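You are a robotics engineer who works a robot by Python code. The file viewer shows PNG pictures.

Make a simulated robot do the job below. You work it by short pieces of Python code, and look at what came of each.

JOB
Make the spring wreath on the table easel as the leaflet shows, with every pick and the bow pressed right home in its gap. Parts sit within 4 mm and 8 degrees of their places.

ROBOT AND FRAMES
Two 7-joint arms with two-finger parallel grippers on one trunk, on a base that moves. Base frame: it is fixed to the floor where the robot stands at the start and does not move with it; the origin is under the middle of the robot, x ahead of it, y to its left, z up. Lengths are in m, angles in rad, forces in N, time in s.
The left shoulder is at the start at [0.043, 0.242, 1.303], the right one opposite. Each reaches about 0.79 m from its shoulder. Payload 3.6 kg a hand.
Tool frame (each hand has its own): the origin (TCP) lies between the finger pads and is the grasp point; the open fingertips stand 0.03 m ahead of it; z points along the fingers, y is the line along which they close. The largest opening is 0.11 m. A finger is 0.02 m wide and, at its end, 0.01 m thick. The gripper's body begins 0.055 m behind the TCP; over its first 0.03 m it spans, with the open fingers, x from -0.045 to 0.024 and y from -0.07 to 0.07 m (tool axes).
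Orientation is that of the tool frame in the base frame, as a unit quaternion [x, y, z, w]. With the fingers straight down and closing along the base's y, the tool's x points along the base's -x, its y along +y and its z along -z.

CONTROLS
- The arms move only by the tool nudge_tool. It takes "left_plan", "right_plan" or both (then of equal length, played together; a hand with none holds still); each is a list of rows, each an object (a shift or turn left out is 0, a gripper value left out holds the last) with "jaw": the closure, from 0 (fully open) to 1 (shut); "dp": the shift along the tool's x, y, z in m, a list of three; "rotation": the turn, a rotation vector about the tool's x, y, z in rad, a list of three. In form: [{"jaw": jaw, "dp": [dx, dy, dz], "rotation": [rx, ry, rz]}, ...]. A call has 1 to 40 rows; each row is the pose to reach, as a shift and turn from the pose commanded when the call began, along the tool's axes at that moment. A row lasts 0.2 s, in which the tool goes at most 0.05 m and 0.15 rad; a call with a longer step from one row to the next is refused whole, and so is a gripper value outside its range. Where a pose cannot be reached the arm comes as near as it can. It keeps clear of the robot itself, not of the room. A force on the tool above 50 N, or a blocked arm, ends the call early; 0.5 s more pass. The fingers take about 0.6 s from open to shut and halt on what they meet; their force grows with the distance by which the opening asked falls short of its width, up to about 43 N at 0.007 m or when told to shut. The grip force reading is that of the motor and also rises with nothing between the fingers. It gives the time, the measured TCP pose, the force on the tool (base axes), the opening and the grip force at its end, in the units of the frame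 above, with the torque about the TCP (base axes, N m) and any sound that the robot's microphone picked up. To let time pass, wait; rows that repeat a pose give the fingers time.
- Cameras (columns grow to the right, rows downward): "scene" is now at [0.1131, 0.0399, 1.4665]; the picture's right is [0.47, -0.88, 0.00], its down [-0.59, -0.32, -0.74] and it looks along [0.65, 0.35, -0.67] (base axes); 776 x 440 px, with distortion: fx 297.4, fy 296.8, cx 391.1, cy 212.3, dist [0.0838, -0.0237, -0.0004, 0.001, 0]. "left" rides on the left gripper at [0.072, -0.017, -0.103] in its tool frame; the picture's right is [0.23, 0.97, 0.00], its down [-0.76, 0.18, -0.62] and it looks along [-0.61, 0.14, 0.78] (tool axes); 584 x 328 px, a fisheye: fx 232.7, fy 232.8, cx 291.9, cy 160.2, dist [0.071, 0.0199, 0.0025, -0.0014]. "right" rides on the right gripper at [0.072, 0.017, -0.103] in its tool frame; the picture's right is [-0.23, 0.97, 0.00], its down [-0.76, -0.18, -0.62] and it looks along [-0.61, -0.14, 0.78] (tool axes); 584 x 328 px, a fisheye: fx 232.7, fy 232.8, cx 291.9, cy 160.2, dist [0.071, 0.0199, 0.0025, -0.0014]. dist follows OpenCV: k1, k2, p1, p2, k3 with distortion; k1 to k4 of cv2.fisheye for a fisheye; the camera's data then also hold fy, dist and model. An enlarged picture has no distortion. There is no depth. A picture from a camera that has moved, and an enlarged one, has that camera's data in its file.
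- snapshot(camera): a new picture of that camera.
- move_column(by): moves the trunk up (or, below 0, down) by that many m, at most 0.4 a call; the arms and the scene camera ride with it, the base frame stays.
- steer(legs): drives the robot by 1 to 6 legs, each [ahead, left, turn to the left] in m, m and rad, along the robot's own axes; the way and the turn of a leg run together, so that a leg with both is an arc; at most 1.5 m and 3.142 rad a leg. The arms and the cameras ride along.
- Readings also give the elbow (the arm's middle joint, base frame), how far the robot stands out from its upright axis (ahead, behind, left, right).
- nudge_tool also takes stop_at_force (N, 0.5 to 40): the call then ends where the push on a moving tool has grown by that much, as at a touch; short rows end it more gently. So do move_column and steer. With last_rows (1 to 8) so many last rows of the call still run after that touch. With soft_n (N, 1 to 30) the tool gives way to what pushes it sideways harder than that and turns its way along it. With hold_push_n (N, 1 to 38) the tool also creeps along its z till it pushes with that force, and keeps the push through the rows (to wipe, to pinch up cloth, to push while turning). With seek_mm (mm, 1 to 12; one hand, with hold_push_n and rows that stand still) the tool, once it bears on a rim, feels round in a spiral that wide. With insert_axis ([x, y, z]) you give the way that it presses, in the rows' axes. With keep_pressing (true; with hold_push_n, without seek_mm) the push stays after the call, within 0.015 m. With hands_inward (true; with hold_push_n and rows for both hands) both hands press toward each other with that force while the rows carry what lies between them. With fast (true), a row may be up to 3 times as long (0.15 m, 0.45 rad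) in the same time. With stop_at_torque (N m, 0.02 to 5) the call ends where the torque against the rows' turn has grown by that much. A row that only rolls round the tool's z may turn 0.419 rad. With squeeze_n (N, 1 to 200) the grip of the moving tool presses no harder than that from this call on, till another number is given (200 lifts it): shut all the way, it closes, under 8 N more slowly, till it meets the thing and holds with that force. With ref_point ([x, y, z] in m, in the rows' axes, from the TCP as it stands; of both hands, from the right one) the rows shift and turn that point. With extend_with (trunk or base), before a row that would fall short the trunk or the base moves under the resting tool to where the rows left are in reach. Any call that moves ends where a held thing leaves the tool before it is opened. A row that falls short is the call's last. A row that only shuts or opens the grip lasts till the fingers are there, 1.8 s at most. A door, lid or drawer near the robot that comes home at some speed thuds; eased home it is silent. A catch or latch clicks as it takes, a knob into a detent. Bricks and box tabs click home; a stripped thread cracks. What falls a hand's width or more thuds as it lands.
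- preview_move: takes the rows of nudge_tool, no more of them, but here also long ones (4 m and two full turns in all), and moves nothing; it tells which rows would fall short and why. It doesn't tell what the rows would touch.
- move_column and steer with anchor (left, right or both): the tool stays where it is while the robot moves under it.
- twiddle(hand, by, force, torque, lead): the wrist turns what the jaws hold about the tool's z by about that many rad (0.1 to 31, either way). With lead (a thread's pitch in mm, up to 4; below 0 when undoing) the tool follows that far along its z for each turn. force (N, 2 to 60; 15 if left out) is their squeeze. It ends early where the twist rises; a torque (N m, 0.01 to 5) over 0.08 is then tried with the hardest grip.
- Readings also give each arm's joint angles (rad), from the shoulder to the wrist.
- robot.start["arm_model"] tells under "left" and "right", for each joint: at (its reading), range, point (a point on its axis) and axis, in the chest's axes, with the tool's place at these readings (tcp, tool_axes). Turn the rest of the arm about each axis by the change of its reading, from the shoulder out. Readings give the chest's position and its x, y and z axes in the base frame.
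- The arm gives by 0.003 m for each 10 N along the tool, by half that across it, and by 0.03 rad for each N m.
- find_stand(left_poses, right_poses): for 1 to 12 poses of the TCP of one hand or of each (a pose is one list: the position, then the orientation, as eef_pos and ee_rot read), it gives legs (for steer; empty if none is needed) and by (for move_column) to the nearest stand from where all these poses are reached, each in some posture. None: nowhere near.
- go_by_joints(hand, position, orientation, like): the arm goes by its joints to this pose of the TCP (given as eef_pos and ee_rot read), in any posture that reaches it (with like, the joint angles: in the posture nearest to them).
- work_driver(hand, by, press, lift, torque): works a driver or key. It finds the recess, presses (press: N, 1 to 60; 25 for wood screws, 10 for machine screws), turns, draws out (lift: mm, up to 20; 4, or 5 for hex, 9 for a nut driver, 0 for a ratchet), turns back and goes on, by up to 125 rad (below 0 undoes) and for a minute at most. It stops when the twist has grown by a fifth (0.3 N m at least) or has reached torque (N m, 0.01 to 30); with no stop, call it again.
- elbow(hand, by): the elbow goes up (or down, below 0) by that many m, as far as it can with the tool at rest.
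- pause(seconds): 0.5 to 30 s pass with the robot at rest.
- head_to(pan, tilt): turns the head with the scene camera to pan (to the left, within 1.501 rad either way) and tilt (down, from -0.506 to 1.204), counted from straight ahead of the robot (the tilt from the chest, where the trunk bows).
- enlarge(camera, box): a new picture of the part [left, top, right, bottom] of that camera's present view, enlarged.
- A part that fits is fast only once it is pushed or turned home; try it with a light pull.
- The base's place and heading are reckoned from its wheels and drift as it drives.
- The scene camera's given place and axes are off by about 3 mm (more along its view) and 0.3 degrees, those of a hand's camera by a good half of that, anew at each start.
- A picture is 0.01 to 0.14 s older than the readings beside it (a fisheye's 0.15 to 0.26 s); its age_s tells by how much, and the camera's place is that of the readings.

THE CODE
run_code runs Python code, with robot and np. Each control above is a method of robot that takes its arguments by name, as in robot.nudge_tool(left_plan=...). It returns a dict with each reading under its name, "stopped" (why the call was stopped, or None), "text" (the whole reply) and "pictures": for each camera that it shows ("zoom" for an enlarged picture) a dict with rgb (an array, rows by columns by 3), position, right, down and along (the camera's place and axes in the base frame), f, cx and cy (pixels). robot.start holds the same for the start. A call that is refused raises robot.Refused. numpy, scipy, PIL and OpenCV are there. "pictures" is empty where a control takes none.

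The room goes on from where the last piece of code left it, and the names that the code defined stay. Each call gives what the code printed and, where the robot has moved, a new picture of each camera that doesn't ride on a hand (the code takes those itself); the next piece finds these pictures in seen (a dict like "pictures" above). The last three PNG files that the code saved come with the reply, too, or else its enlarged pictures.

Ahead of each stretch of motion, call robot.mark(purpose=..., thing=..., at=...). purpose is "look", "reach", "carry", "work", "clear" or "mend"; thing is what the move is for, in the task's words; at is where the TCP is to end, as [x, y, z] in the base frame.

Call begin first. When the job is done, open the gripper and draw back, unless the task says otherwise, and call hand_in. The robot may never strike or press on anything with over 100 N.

Request:
begin()

```text
The code runs in /workdir/runs/start0.
t: 0.0
left_eef_pos: [0.3391, 0.3354, 1.2691]
left_ee_rot: [-0.001, 1.0, 0.0, -0.001]
left_ft_force: [0.1, -0.8, -0.2]
left_torque: [0.03, -0.02, 0.01]
left_gripper_width: 0.11
left_grip_force: 0.0
left_joint angles: [2.143, 1.271, -1.599, 2.108, 2.861, -2.403, 1.81]
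left_elbow: [0.15, 0.5302, 1.3612]
right_eef_pos: [0.2854, 0.0098, 1.2052]
right_ee_rot: [-0.001, 1.0, 0.001, 0.0]
right_ft_force: [0.2, 0.3, 0.0]
right_torque: [-0.02, 0.04, 0.01]
right_gripper_width: 0.1099
right_grip_force: 0.0
right_joint angles: [1.944, 0.199, -1.522, 2.054, -1.834, 1.848, -1.871]
right_elbow: [0.3387, -0.2744, 1.3992]
trunk travel left (down, up): [-0.418, 0.345]
robot x, y, heading: [-0.0018, -0.0009, 0.004]
stands out: [0.408, 0.27, 0.598, 0.335]
chest position: [0.0228, -0.0005, 1.304]
chest axes: [[0.998, 0.0, -0.0631], [0.0, 1.0, -0.0002], [0.0631, 0.0002, 0.998]]
head pan, tilt: [0.494, 0.738]
at 0 s; pictures: scene
```

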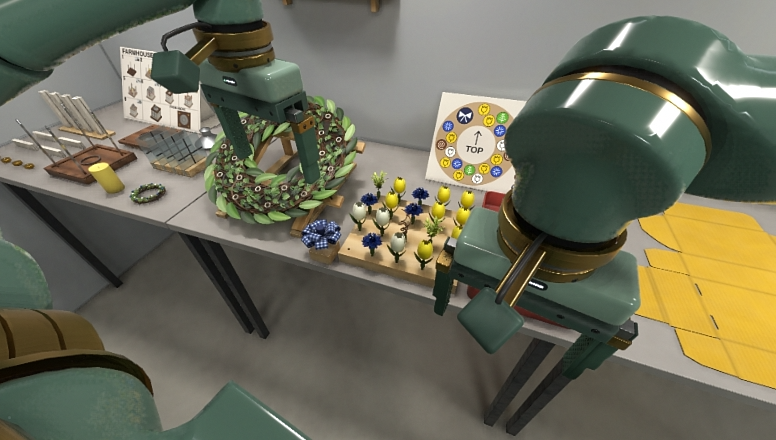

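```python
import numpy as np, cv2
from PIL import Image
print(robot.start.keys())
p=robot.start['pictures']['scene']
print({k:v for k,v in p.items() if k!='rgb'})
print(robot.start['arm_model'])
def save(pic,name,scale=1):
    im=Image.fromarray(pic['rgb'].astype(np.uint8))
    if scale!=1: im=im.resize((im.width*scale,im.height*scale),Image.LANCZOS)
    im.save(name)
r=robot.enlarge(camera='scene',box=[420,80,550,200]); save(r['pictures']['zoom'],'a.png'); print(r['text'])
print({k:v for k,v in r['pictures']['zoom'].items() if k!='rgb'}, r['pictures']['zoom']['rgb'].shape)
r=robot.snapshot(camera='left'); save(r['pictures']['left'],'b.png',2)
r=robot.snapshot(camera='right'); save(r['pictures']['right'],'c.png',2)
```

```text
dict_keys(['stopped', 'text', 't', 'left_eef_pos', 'left_ee_rot', 'left_ft_force', 'left_torque', 'left_gripper_width', 'left_grip_force', 'left_joint angles', 'left_elbow', 'right_eef_pos', 'right_ee_rot', 'right_ft_force', 'right_torque', 'right_gripper_width', 'right_grip_force', 'right_joint angles', 'right_elbow', 'trunk travel left (down, up)', 'robot x, y, heading', 'stands out', 'chest position', 'chest axes', 'head pan, tilt', 'pictures', 'arm_model'])
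{'position': array([0.1131, 0.0399, 1.4665]), 'right': array([ 0.4748, -0.8801,  0.    ]), 'down': array([-0.5921, -0.3194, -0.7399]), 'along': array([ 0.6512,  0.3513, -0.6728]), 'f': 297.4, 'cx': 391.1, 'cy': 212.3, 'fy': 296.8, 'dist': array([ 0.0838, -0.0237, -0.0004,  0.001 ,  0.    ]), 'model': 'radial', 'age_s': 0.033}
{'left': {'at': [2.14361, 1.2699, -1.59802, 2.10906, 2.8599, -2.40349, 1.81008], 'range': [[-1.15192, 2.96706], [-0.40143, 2.56563], [-2.56563, 2.56563], [0.03491, 2.51327], [-2.86234, 2.86234], [-2.86234, 2.86234], [-3.00197, 3.00197]], 'point': [[0.0195, 0.1734, 0.0003], [0.0195, 0.2415, 0.0003], [0.0428, 0.3309, 0.0153], [0.121, 0.5308, 0.0649], [0.1923, 0.4817, 0.1079], [0.3047, 0.336, 0.1749], [0.3082, 0.336, 0.12]], 'axis': [[0.0, -1.0, -0.0002], [-0.5423, -0.0002, 0.8402], [-0.249, -0.955, -0.1609], [0.5202, 0.0082, -0.854], [-0.5738, 0.744, -0.3423], [-0.8719, 0.2045, 0.4449], [-0.0644, 0.0001, 0.9979]], 'slides': [False, False, False, False, False, False, False], 'tcp': [0.3169, 0.336, -0.0147], 'tool_axes': [[-0.9979, -0.001, -0.0644], [-0.001, 1.0, -0.0002], [0.0644, -0.0001, -0.9979]]}, 'right': {'at': [1.94447, 0.19932, -1.52228, 2.0539, -1.83486, 1.84813, -1.87169], 'range': [[-1.15192, 2.96706], [-0.40143, 2.56563], [-2.56563, 2.56563], [0.03491, 2.51327], [-2.86234, 2.86234], [-2.86234, 2.86234], [-3.00197, 3.00197]], 'point': [[0.0195, -0.1739, 0.0002], [0.0195, -0.2419, 0.0002], [0.1049, -0.2605, 0.0337], [0.309, -0.2752, 0.1154], [0.3093, -0.1787, 0.1205], [0.2552, 0.0092, 0.1083], [0.2587, 0.0092, 0.0534]], 'axis': [[0.0, -1.0, -0.0002], [0.3654, 0.0002, -0.9308], [0.9124, -0.198, 0.3582], [-0.3739, -0.0477, 0.9262], [-0.2765, 0.959, -0.0622], [-0.7938, 0.2569, -0.5512], [0.063, 0.0003, -0.998]], 'slides': [False, False, False, False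, False, False, False], 'tcp': [0.2672, 0.0092, -0.0813], 'tool_axes': [[-0.998, 0.0002, -0.063], [0.0002, 1.0, 0.0003], [0.063, 0.0003, -0.998]]}}
3.74 times; it has an f, cx and cy of its own
{'position': array([0.1131, 0.0399, 1.4665]), 'right': array([ 0.4748, -0.8801,  0.    ]), 'down': array([-0.5921, -0.3194, -0.7399]), 'along': array([ 0.6512,  0.3513, -0.6728]), 'f': 1112.0, 'cx': 44.5, 'cy': 487.5, 'age_s': 0.033} (443, 776, 3)
at 0 s; pictures: a.png, b.png, c.png
```

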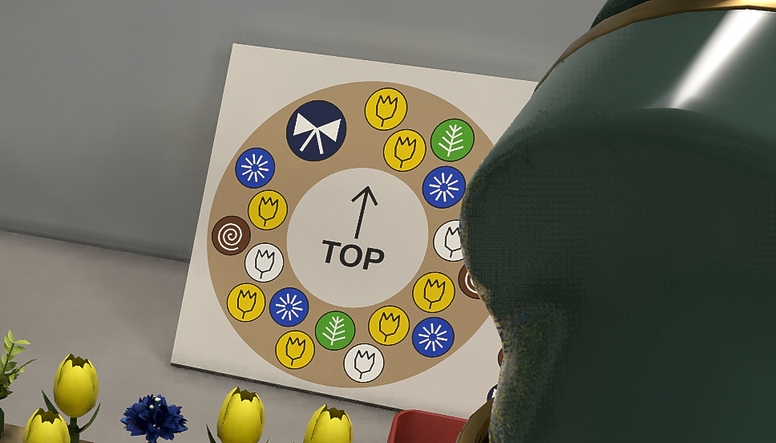

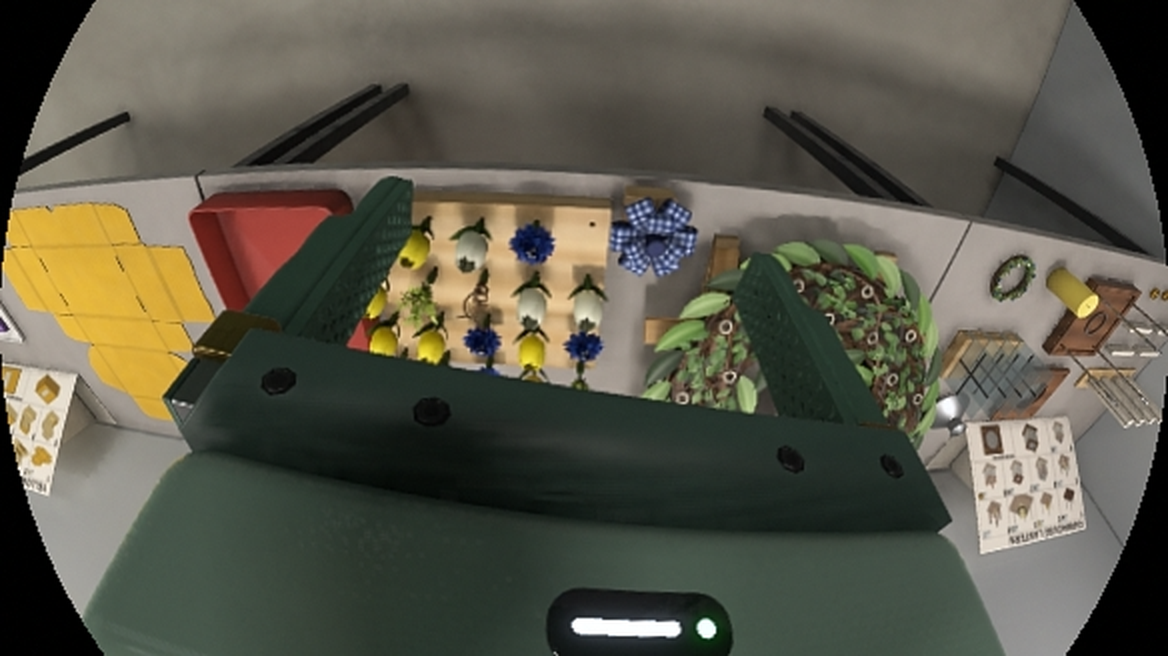

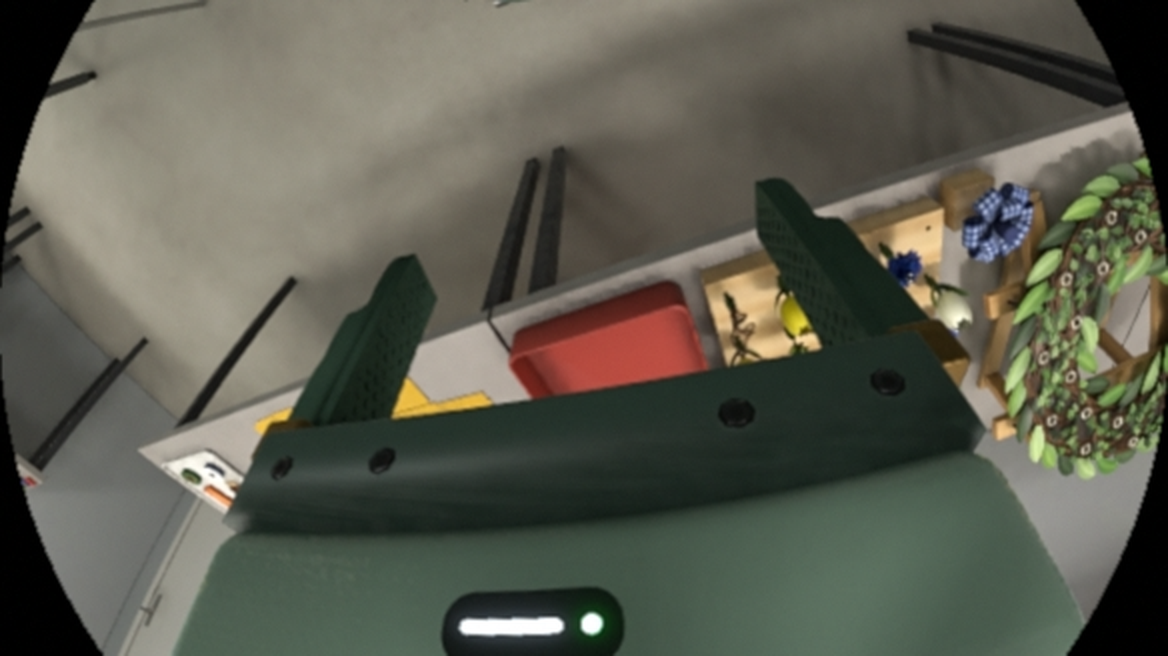

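```python
PICS={}
def zoom(cam,box,name,scale=1):
    r=robot.enlarge(camera=cam,box=box); p=r['pictures']['zoom']; PICS[name]=p; save(p,name+'.png',scale); print(name,r['text'],p['rgb'].shape, p['f'],p['cx'],p['cy']); return p
zoom('scene',[190,90,380,240],'w0',2)
zoom('scene',[290,160,490,290],'k0',2)
zoom('scene',[280,195,380,275],'b0',1)
```

```text
w0 2.98 times; it has an f, cx and cy of its own (443, 776, 3) 885.5 694.9 359.9
k0 3.41 times; it has an f, cx and cy of its own (443, 776, 3) 1014.3 391.9 178.2
b0 5.53 times; it has an f, cx and cy of its own (443, 776, 3) 1645.6 722.9 95.9
at 0 s; pictures: w0.png, k0.png, b0.png
```

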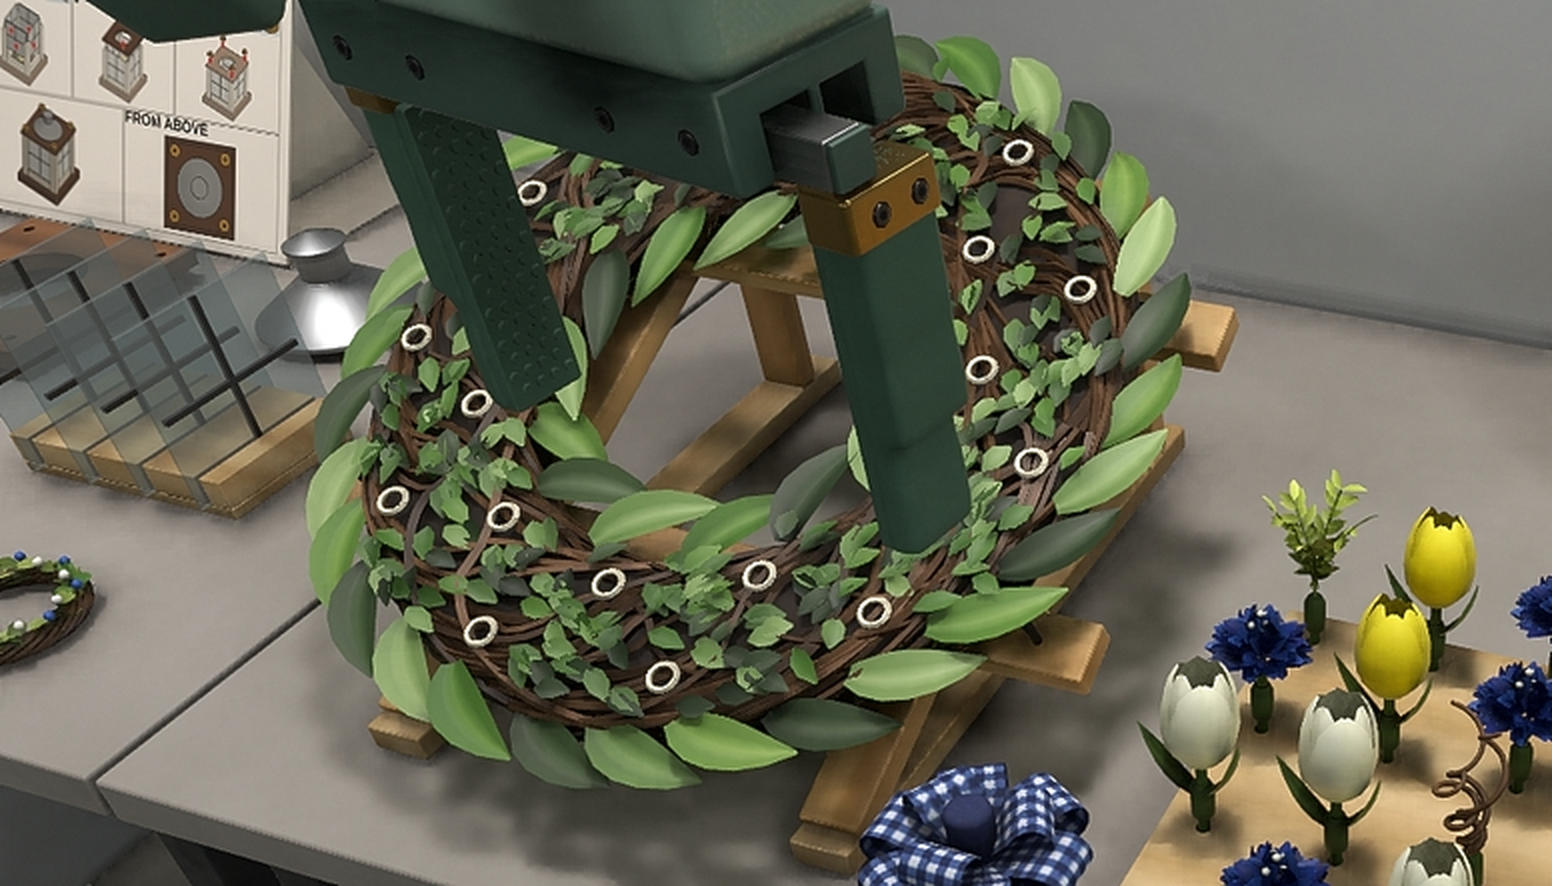

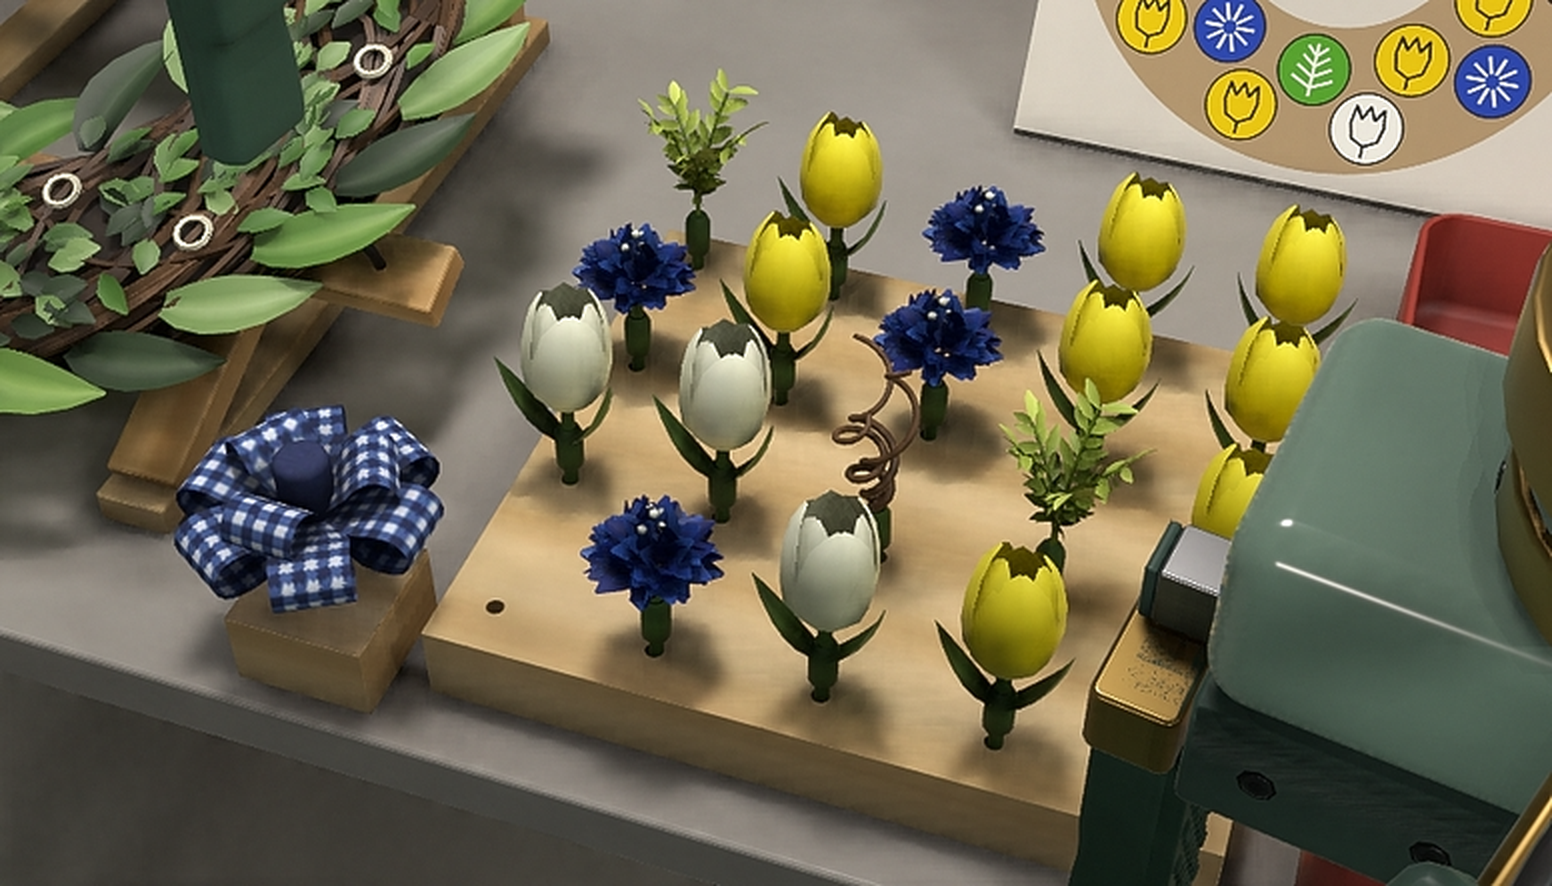

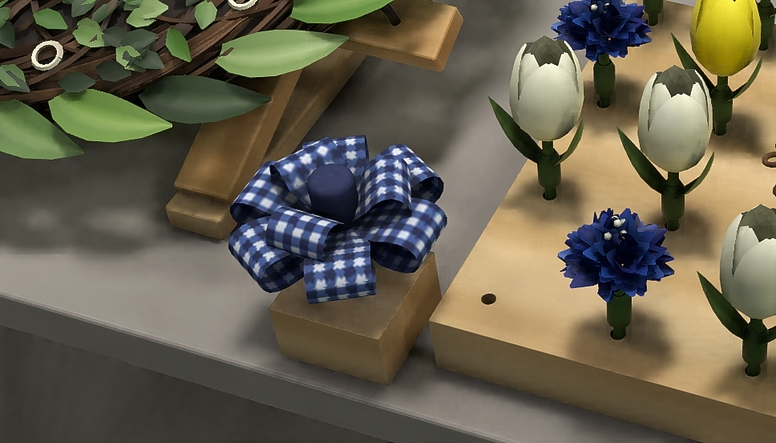

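```python
zoom('left',[180,80,360,200],'L0k',2)
zoom('left',[310,100,480,230],'L0w',2)
zoom('right',[460,70,584,250],'R0w',2)
for n in ['L0k','L0w','R0w']:
    print({k:v for k,v in PICS[n].items() if k!='rgb'})
```

```text
L0k 3.00 times; it has an f, cx and cy of its own (584, 584, 3) 697.4 368.5 360.0
L0w 2.73 times; it has an f, cx and cy of its own (584, 584, 3) 635.6 -49.7 274.9
R0w 0.58 times; it has an f, cx and cy of its own (584, 584, 3) 136.1 291.8 291.8
{'position': array([0.2662, 0.3191, 1.3734]), 'right': array([-2.280e-01,  9.736e-01, -7.000e-04]), 'down': array([0.7607, 0.1786, 0.624 ]), 'along': array([ 0.6077,  0.1418, -0.7814]), 'f': 697.4, 'cx': 368.5, 'cy': 360.0, 'age_s': 0.233}
{'position': array([0.2662, 0.3191, 1.3734]), 'right': array([-2.280e-01,  9.736e-01, -7.000e-04]), 'down': array([0.7607, 0.1786, 0.624 ]), 'along': array([ 0.6077,  0.1418, -0.7814]), 'f': 635.6, 'cx': -49.7, 'cy': 274.9, 'age_s': 0.233}
{'position': array([0.2132, 0.0269, 1.3088]), 'right': array([2.280e-01, 9.737e-01, 6.000e-04]), 'down': array([ 0.7607, -0.1785,  0.6241]), 'along': array([ 0.6077, -0.1418, -0.7814]), 'f': 136.1, 'cx': 291.8, 'cy': 291.8, 'age_s': 0.166}
at 0 s; pictures: L0k.png, L0w.png, R0w.png
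```

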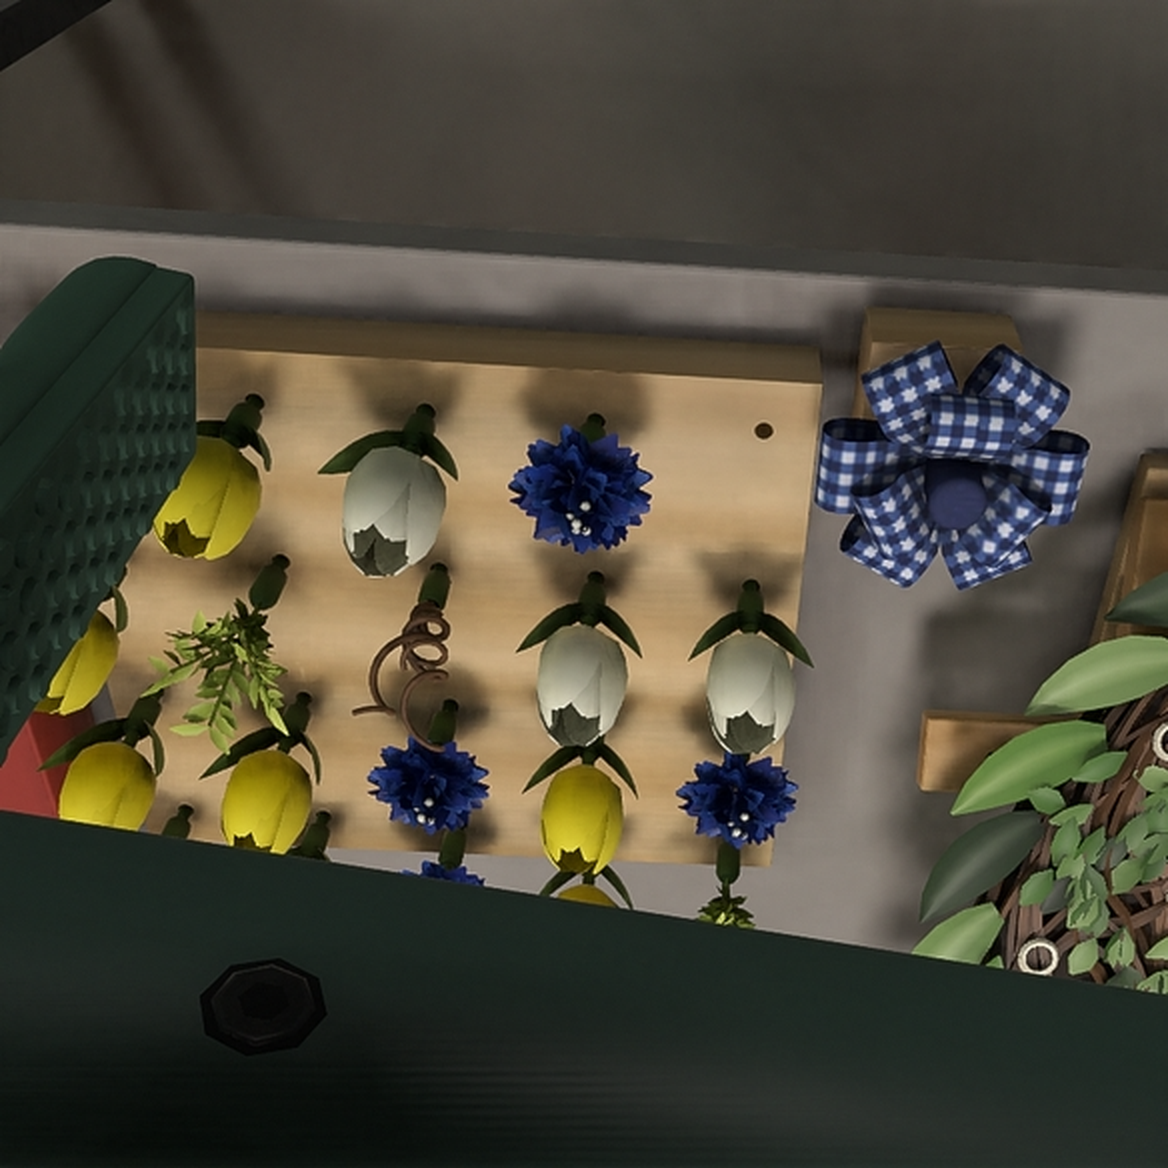

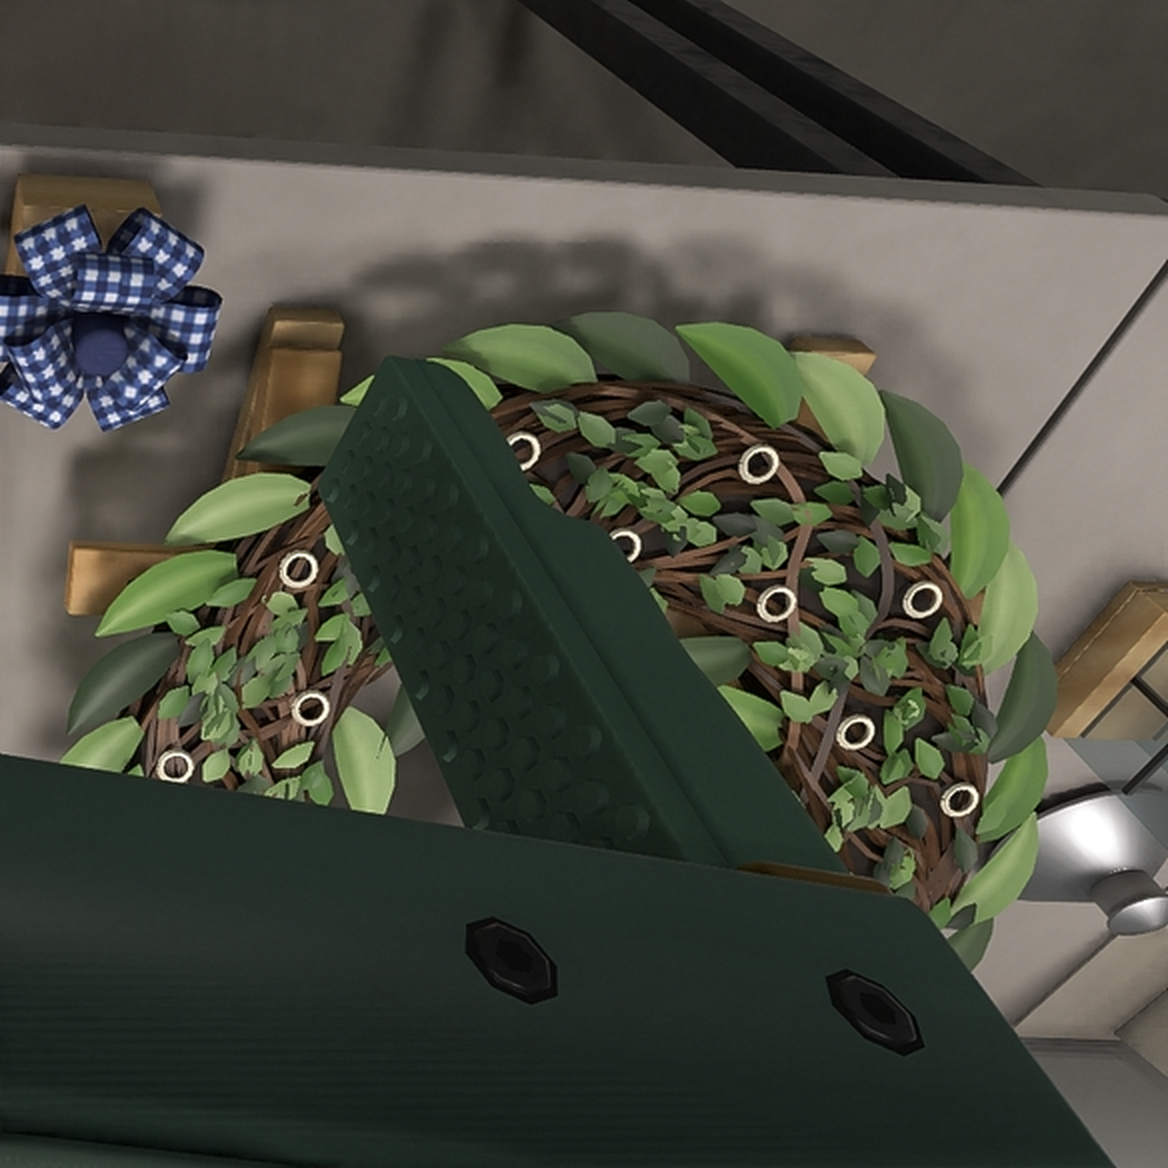

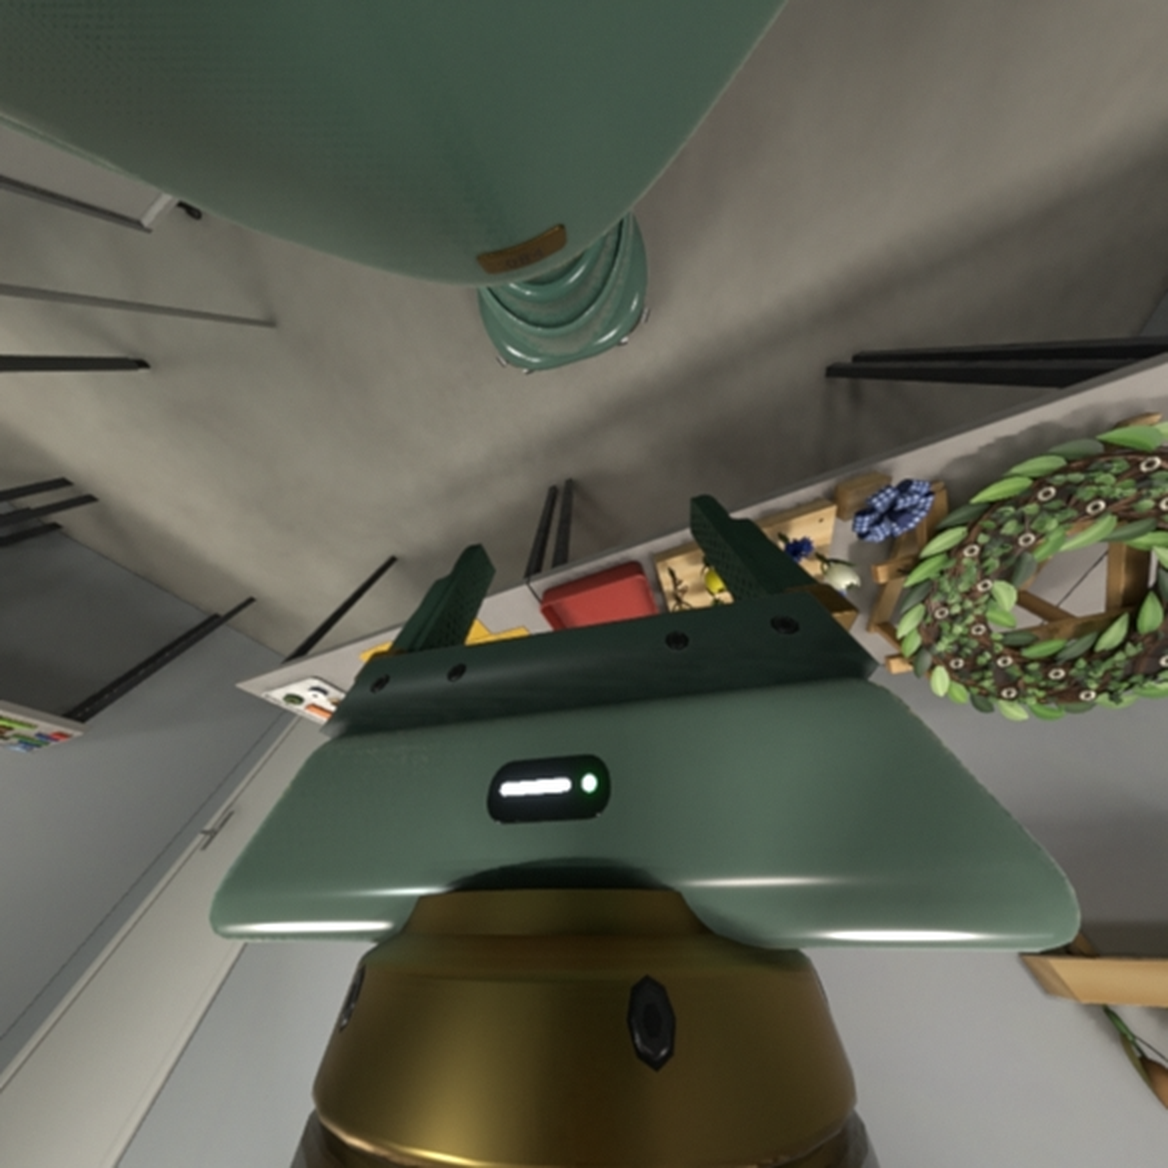

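```python
from scipy.spatial.transform import Rotation as Rot
from scipy.optimize import least_squares
np.set_printoptions(precision=4,suppress=True,linewidth=160)
def ray(p,u,v,s=1):
    u=(u+0.5)/s-0.5; v=(v+0.5)/s-0.5
    d=p['along']+p['right']*(u-p['cx'])/p['f']+p['down']*(v-p['cy'])/p['f']
    return np.array(p['position']),d/np.linalg.norm(d)
def proj(p,X,s=1):
    X=np.asarray(X,float)-p['position']
    z=X@p['along']
    return np.stack([(p['cx']+p['f']*(X@p['right'])/z+0.5)*s-0.5,(p['cy']+p['f']*(X@p['down'])/z+0.5)*s-0.5],-1)
def tri(rays):
    A=np.zeros((3,3));b=np.zeros(3)
    for o,d in rays:
        M=np.eye(3)-np.outer(d,d);A+=M;b+=M@o
    X=np.linalg.solve(A,b)
    return X,np.array([np.linalg.norm(np.cross(X-o,d)) for o,d in rays])
def hit(r,n,c):
    o,d=r; n=np.array(n,float); return o+d*((np.dot(n,c)-n@o)/(n@d))
def hitz(r,z): return hit(r,[0,0,1],[0,0,z])
k0,L0k,w0,L0w=PICS['k0'],PICS['L0k'],PICS['w0'],PICS['L0w']
for nm,a,b in [('hole',(495,607),(764,431)),('corner top',(423,634),(822,383)),('corner bot',(430,695),(819,348)),('blue base',(654,651),(595,420)),('white base',(821,696),(426,411)),('yellow base',(994,744),(254,401)),('w2 base',(570,479),(751,586)),('w2b base',(722,516),(596,578)),('bowknot',(301,458),(955,502)),('blue top',(655,511),(577,521)),('white top',(840,508),(381,553))]:
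    print(nm,*tri([ray(k0,*a,2),ray(L0k,*b,2)]))
E=[]
for a,b in [((662,677),(521,452)),((480,631),(759,464)),((608,582),(622,547)),((503,516),(777,604)),((393,500),(923,600)),((476,402),(855,732)),((416,336),(959,800)),((874,612),(298,569)),((1030,463),(175,767))]:
    X,e=tri([ray(w0,*a,2),ray(L0w,*b,2)]);E.append(X);print(X,e)
E=np.array(E);c=E.mean(0);u,s,vt=np.linalg.svd(E-c);print(vt[2],s,(E-c)@vt[2])
```

```text
hole [0.5192 0.3887 0.8575] [0.0007 0.0007]
corner top [0.4945 0.406  0.8569] [0.0012 0.0012]
corner bot [0.495  0.4074 0.8189] [0. 0.]
blue base [0.5286 0.3211 0.8598] [0.0004 0.0004]
white base [0.5399 0.2547 0.86  ] [0.0002 0.0002]
yellow base [0.5499 0.1881 0.8614] [0.0002 0.0002]
w2 base [0.5934 0.4013 0.8566] [0.0004 0.0004]
w2b base [0.6041 0.3341 0.8579] [0.0004 0.0004]
bowknot [0.4967 0.453  0.9289] [0.0015 0.0015]
blue top [0.5339 0.3209 0.932 ] [0.0013 0.0013]
white top [0.5517 0.2552 0.95  ] [0.0011 0.0011]
[0.5147 0.6585 0.9053] [0.0017 0.0017]
[0.4955 0.7623 0.9076] [0.0024 0.0024]
[0.543  0.7183 0.9216] [0.0022 0.0022]
[0.5541 0.8037 0.926 ] [0.0023 0.0023]
[0.5362 0.8662 0.9267] [0.0029 0.0029]
[0.6033 0.8698 0.9479] [0.0023 0.0023]
[0.6275 0.9427 0.9561] [0.0025 0.0025]
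[0.5819 0.5767 0.9295] [0.0008 0.0008]
[0.6779 0.5479 0.9688] [0.0005 0.0005]
[ 0.3469  0.0269 -0.9375] [0.3858 0.1731 0.0071] [ 0.0034 -0.0026 -0.0005  0.0016 -0.0037 -0.0001  0.0026  0.0018 -0.0025]
at 0 s; pictures: none, as the robot has not moved
```

```python
zoom('left',[0,0,584,328],'L0all',2)
zoom('right',[440,90,560,230],'R0w2',2)
zoom('scene',[0,100,776,440],'s0all',2)
for a in [(0,790),(100,850),(400,886)]: pass
for a in [(0,226),(600,250),(1160,292)]: print('edge',hitz(ray(L0k,*a,2),0.82))
R0w=PICS['R0w']
for a in [(500,362),(528,372),(625,342),(647,315),(548,487),(568,480),(828,372),(855,358)]: print(a,hitz(ray(R0w,*a,2),0.0),hitz(ray(R0w,*a,2),0.1))
```

```text
L0all 0.58 times; it has an f, cx and cy of its own (584, 584, 3) 136.1 291.8 291.8
R0w2 2.34 times; it has an f, cx and cy of its own (584, 584, 3) 545.4 -387.6 292.6
s0all 1.07 times; it has an f, cx and cy of its own (443, 776, 3) 318.7 392.4 205.0
edge [0.5194 0.0782 0.82  ]
edge [0.4746 0.3111 0.82  ]
edge [0.4396 0.5362 0.82  ]
(500, 362) [ 0.1286 -0.2742  0.    ] [ 0.1351 -0.2512  0.1   ]
(528, 372) [ 0.1801 -0.1831  0.    ] [ 0.1827 -0.167   0.1   ]
(625, 342) [0.1793 0.1868 0.    ] [0.1819 0.1746 0.1   ]
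(647, 315) [0.1274 0.27   0.    ] [0.134  0.2514 0.1   ]
(548, 487) [ 0.6122 -0.2433  0.    ] [ 0.5817 -0.2226  0.1   ]
(568, 480) [ 0.6023 -0.1413  0.    ] [ 0.5726 -0.1285  0.1   ]
(828, 372) [0.4397 0.9252 0.    ] [0.4224 0.8566 0.1   ]
(855, 358) [0.4174 1.0096 0.    ] [0.4018 0.9345 0.1   ]
at 0 s; pictures: L0all.png, R0w2.png, s0all.png
```

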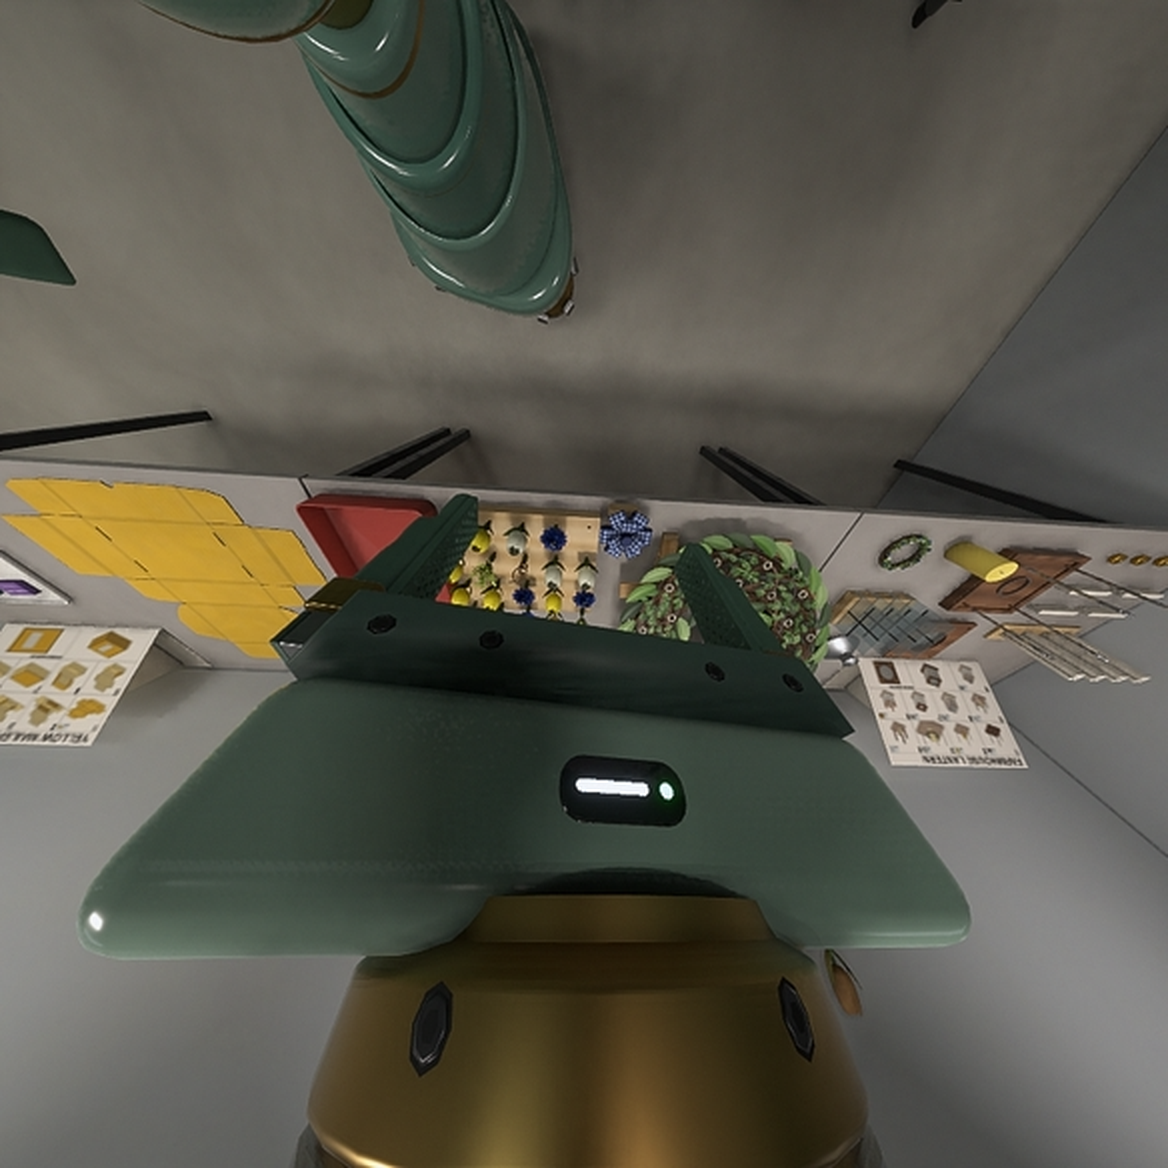

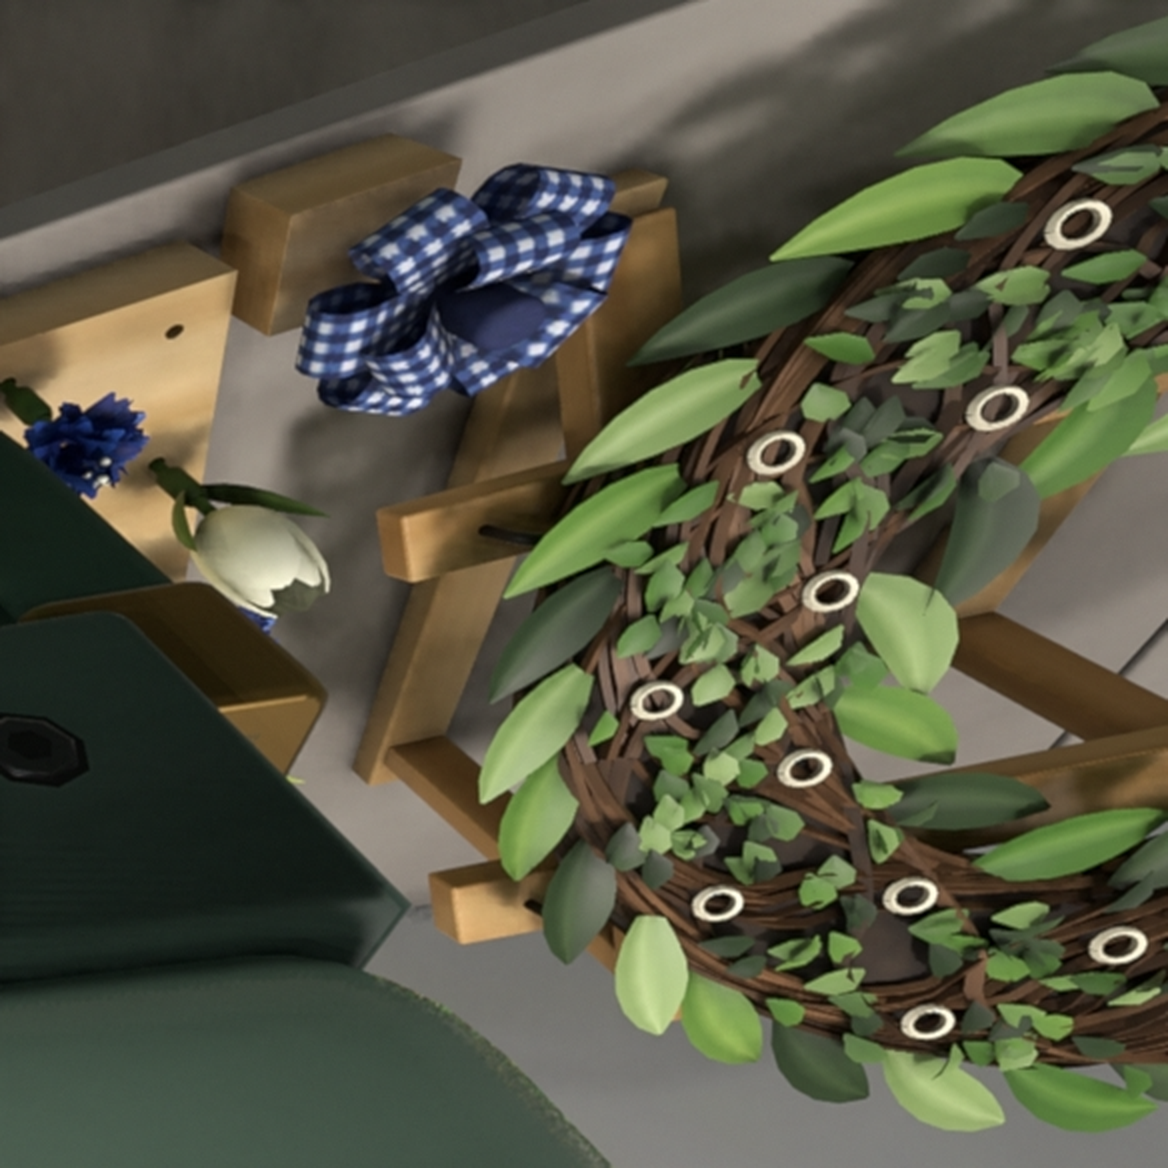

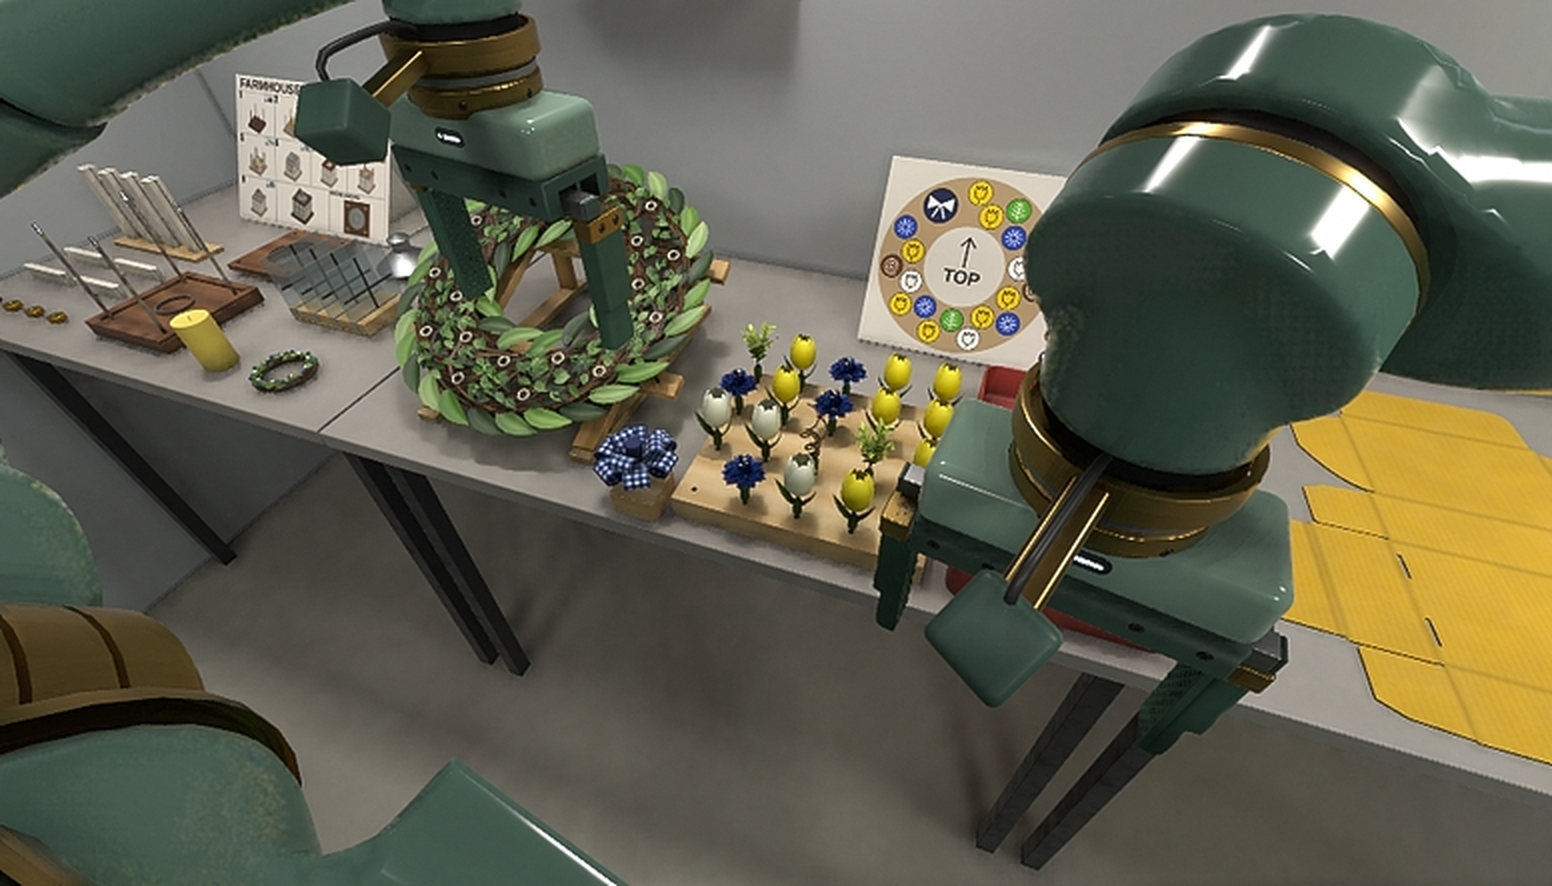

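```python
R0w2=PICS['R0w2']
obs={ # name: list of (pic,u,v)
'o_bot':[(w0,662,677),(L0w,521,452),(R0w2,1078,225)],
'i_botR':[(w0,759,575),(R0w2,996,409)],
'o_botR':[(w0,874,612),(L0w,298,569),(R0w2,776,453)],
'i_R1':[(L0w,310,709),(R0w2,830,592)],
'o_R':[(w0,1030,463),(L0w,175,767),(R0w2,657,701)],
'i_R2':[(w0,982,369),(R0w2,805,769)],
'o_R2':[(w0,1080,288),(R0w2,718,903)],
'i_R3':[(w0,978,249),(R0w2,910,896)],
'o_R3':[(w0,1018,152),(R0w2,928,1022)],
}
E=[]
for k,o in obs.items():
    X,e=tri([ray(p,u,v,2) for p,u,v in o]);E.append(X);print(k,X,e)
E=np.array(E);c=E.mean(0);u,s,vt=np.linalg.svd(E-c);print(vt[2],s,(E-c)@vt[2])
th=np.arctan2(0.5194-0.4396,0.5362-0.0782);print('table heading',th)
# column outline
im=np.ascontiguousarray(cv2.resize(PICS['L0all']['rgb'].astype(np.uint8),None,fx=2,fy=2,interpolation=cv2.INTER_CUBIC))
im2=np.ascontiguousarray(cv2.resize(PICS['R0w']['rgb'].astype(np.uint8),None,fx=2,fy=2,interpolation=cv2.INTER_CUBIC))
for I,P in ((im,PICS['L0all']),(im2,PICS['R0w'])):
  for r_,col in((0.12,(255,0,0)),(0.16,(255,255,0)),(0.20,(0,255,255))):
    a=np.linspace(-1.6,1.6,40);X=np.stack([r_*np.cos(a),r_*np.sin(a),0.8+0*a],1)
    cv2.polylines(I,[proj(P,X,2).astype(np.int32)],False,col,1)
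Image.fromarray(np.vstack([im[:450,200:800],im2[:450,250:850]])).save('a.png')
```

```text
o_bot [0.508  0.6491 0.9166] [0.0028 0.0019 0.0012]
i_botR [0.559  0.6209 0.952 ] [0. 0.]
o_botR [0.5743 0.5698 0.9395] [0.0023 0.0013 0.0013]
i_R1 [0.6305 0.5952 0.9664] [0.0002 0.0002]
o_R [0.6688 0.5417 0.9779] [0.0023 0.001  0.0014]
i_R2 [0.6876 0.5781 1.008 ] [0. 0.]
o_R2 [0.7455 0.5579 1.0295] [0.0002 0.0002]
i_R3 [0.7449 0.6198 1.0361] [0.0002 0.0002]
o_R3 [0.8002 0.6319 1.063 ] [0. 0.]
[ 0.4485  0.1553 -0.8802] [0.3093 0.1031 0.0154] [ 0.0037 -0.009   0.001   0.0065  0.0051 -0.0073 -0.0033  0.0002  0.0032]
table heading 0.17250408617450494
at 0 s; pictures: a.png
```

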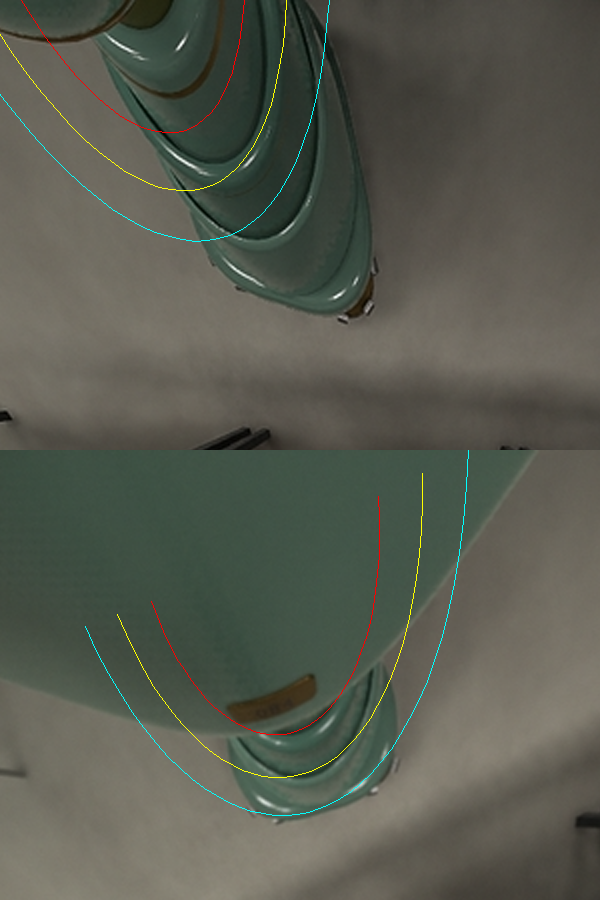

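```python
AM=robot.start['arm_model']
def fk(hand,q,frames=False):
    m=AM[hand];R=np.eye(3);t=np.zeros(3);ax=[];pt=[]
    for i in range(7):
        a=np.array(m['axis'][i]);a/=np.linalg.norm(a);p=np.array(m['point'][i])
        ax.append(R@a);pt.append(R@p+t)
        Ri=Rot.from_rotvec(a*(q[i]-m['at'][i])).as_matrix()
        t=R@(p-Ri@p)+t;R=R@Ri
    T=R@np.array(m['tcp'])+t;A=R@Rot.from_matrix(np.array(m['tool_axes']).T).as_matrix()
    return (T,A,np.array(ax),np.array(pt)) if frames else (T,A)
def ik(hand,T,A,q0,it=60,center=0.05):
    rg=np.array(AM[hand]['range']);q=np.array(q0,float);mid=rg.mean(1);hw=(rg[:,1]-rg[:,0])/2
    for k in range(it):
        t,a,ax,pt=fk(hand,q,True)
        e=np.r_[T-t,0.3*Rot.from_matrix(A@a.T).as_rotvec()]
        J=np.vstack([np.cross(ax,t-pt).T,0.3*ax.T])
        Ji=J.T@np.linalg.inv(J@J.T+1e-4*np.eye(6))
        g=-((q-mid)/hw)**7*center*(k<it-10)*5
        dq=Ji@e+(np.eye(7)-np.linalg.pinv(J)@J)@g
        dq*=min(1,0.3/np.abs(dq).max())
        q=np.clip(q+dq,rg[:,0]+0.02,rg[:,1]-0.02)
    t,a=fk(hand,q)
    return q,np.linalg.norm(T-t),Rot.from_matrix(A@a.T).magnitude()
S=robot.start
Rc=np.array(S['chest axes']).T;pc=np.array(S['chest position'])
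T,A=fk('left',S['left_joint angles']);print(Rc@T+pc,Rc@A)
m=AM['left'];P=np.array(m['point']);print(np.linalg.norm(P[3]-P[1]),np.linalg.norm(P[5]-P[3]),np.linalg.norm(np.array(m['tcp'])-P[5]))
ax=np.array(m['axis']);print([np.degrees(np.arccos(ax[i]@ax[i+1])) for i in range(6)])
# leaflet rectified
lf=zoom('scene',[425,88,525,195],'leaf0',2)
```

```text
[0.338  0.3357 1.2689] [[-1.     -0.0029 -0.0011]
 [-0.0029  1.     -0.0022]
 [ 0.0012 -0.0022 -1.    ]]
0.313320762159165 0.2894697393511108 0.189992105099133
[np.float64(89.99816882688646), np.float64(89.99796485391127), np.float64(89.99726126173823), np.float64(90.0037677704635), np.float64(59.98974806092382), np.float64(59.99096749840848)]
leaf0 4.19 times; it has an f, cx and cy of its own (443, 776, 3) 1245.4 42.4 513.7
at 0 s; pictures: leaf0.png
```

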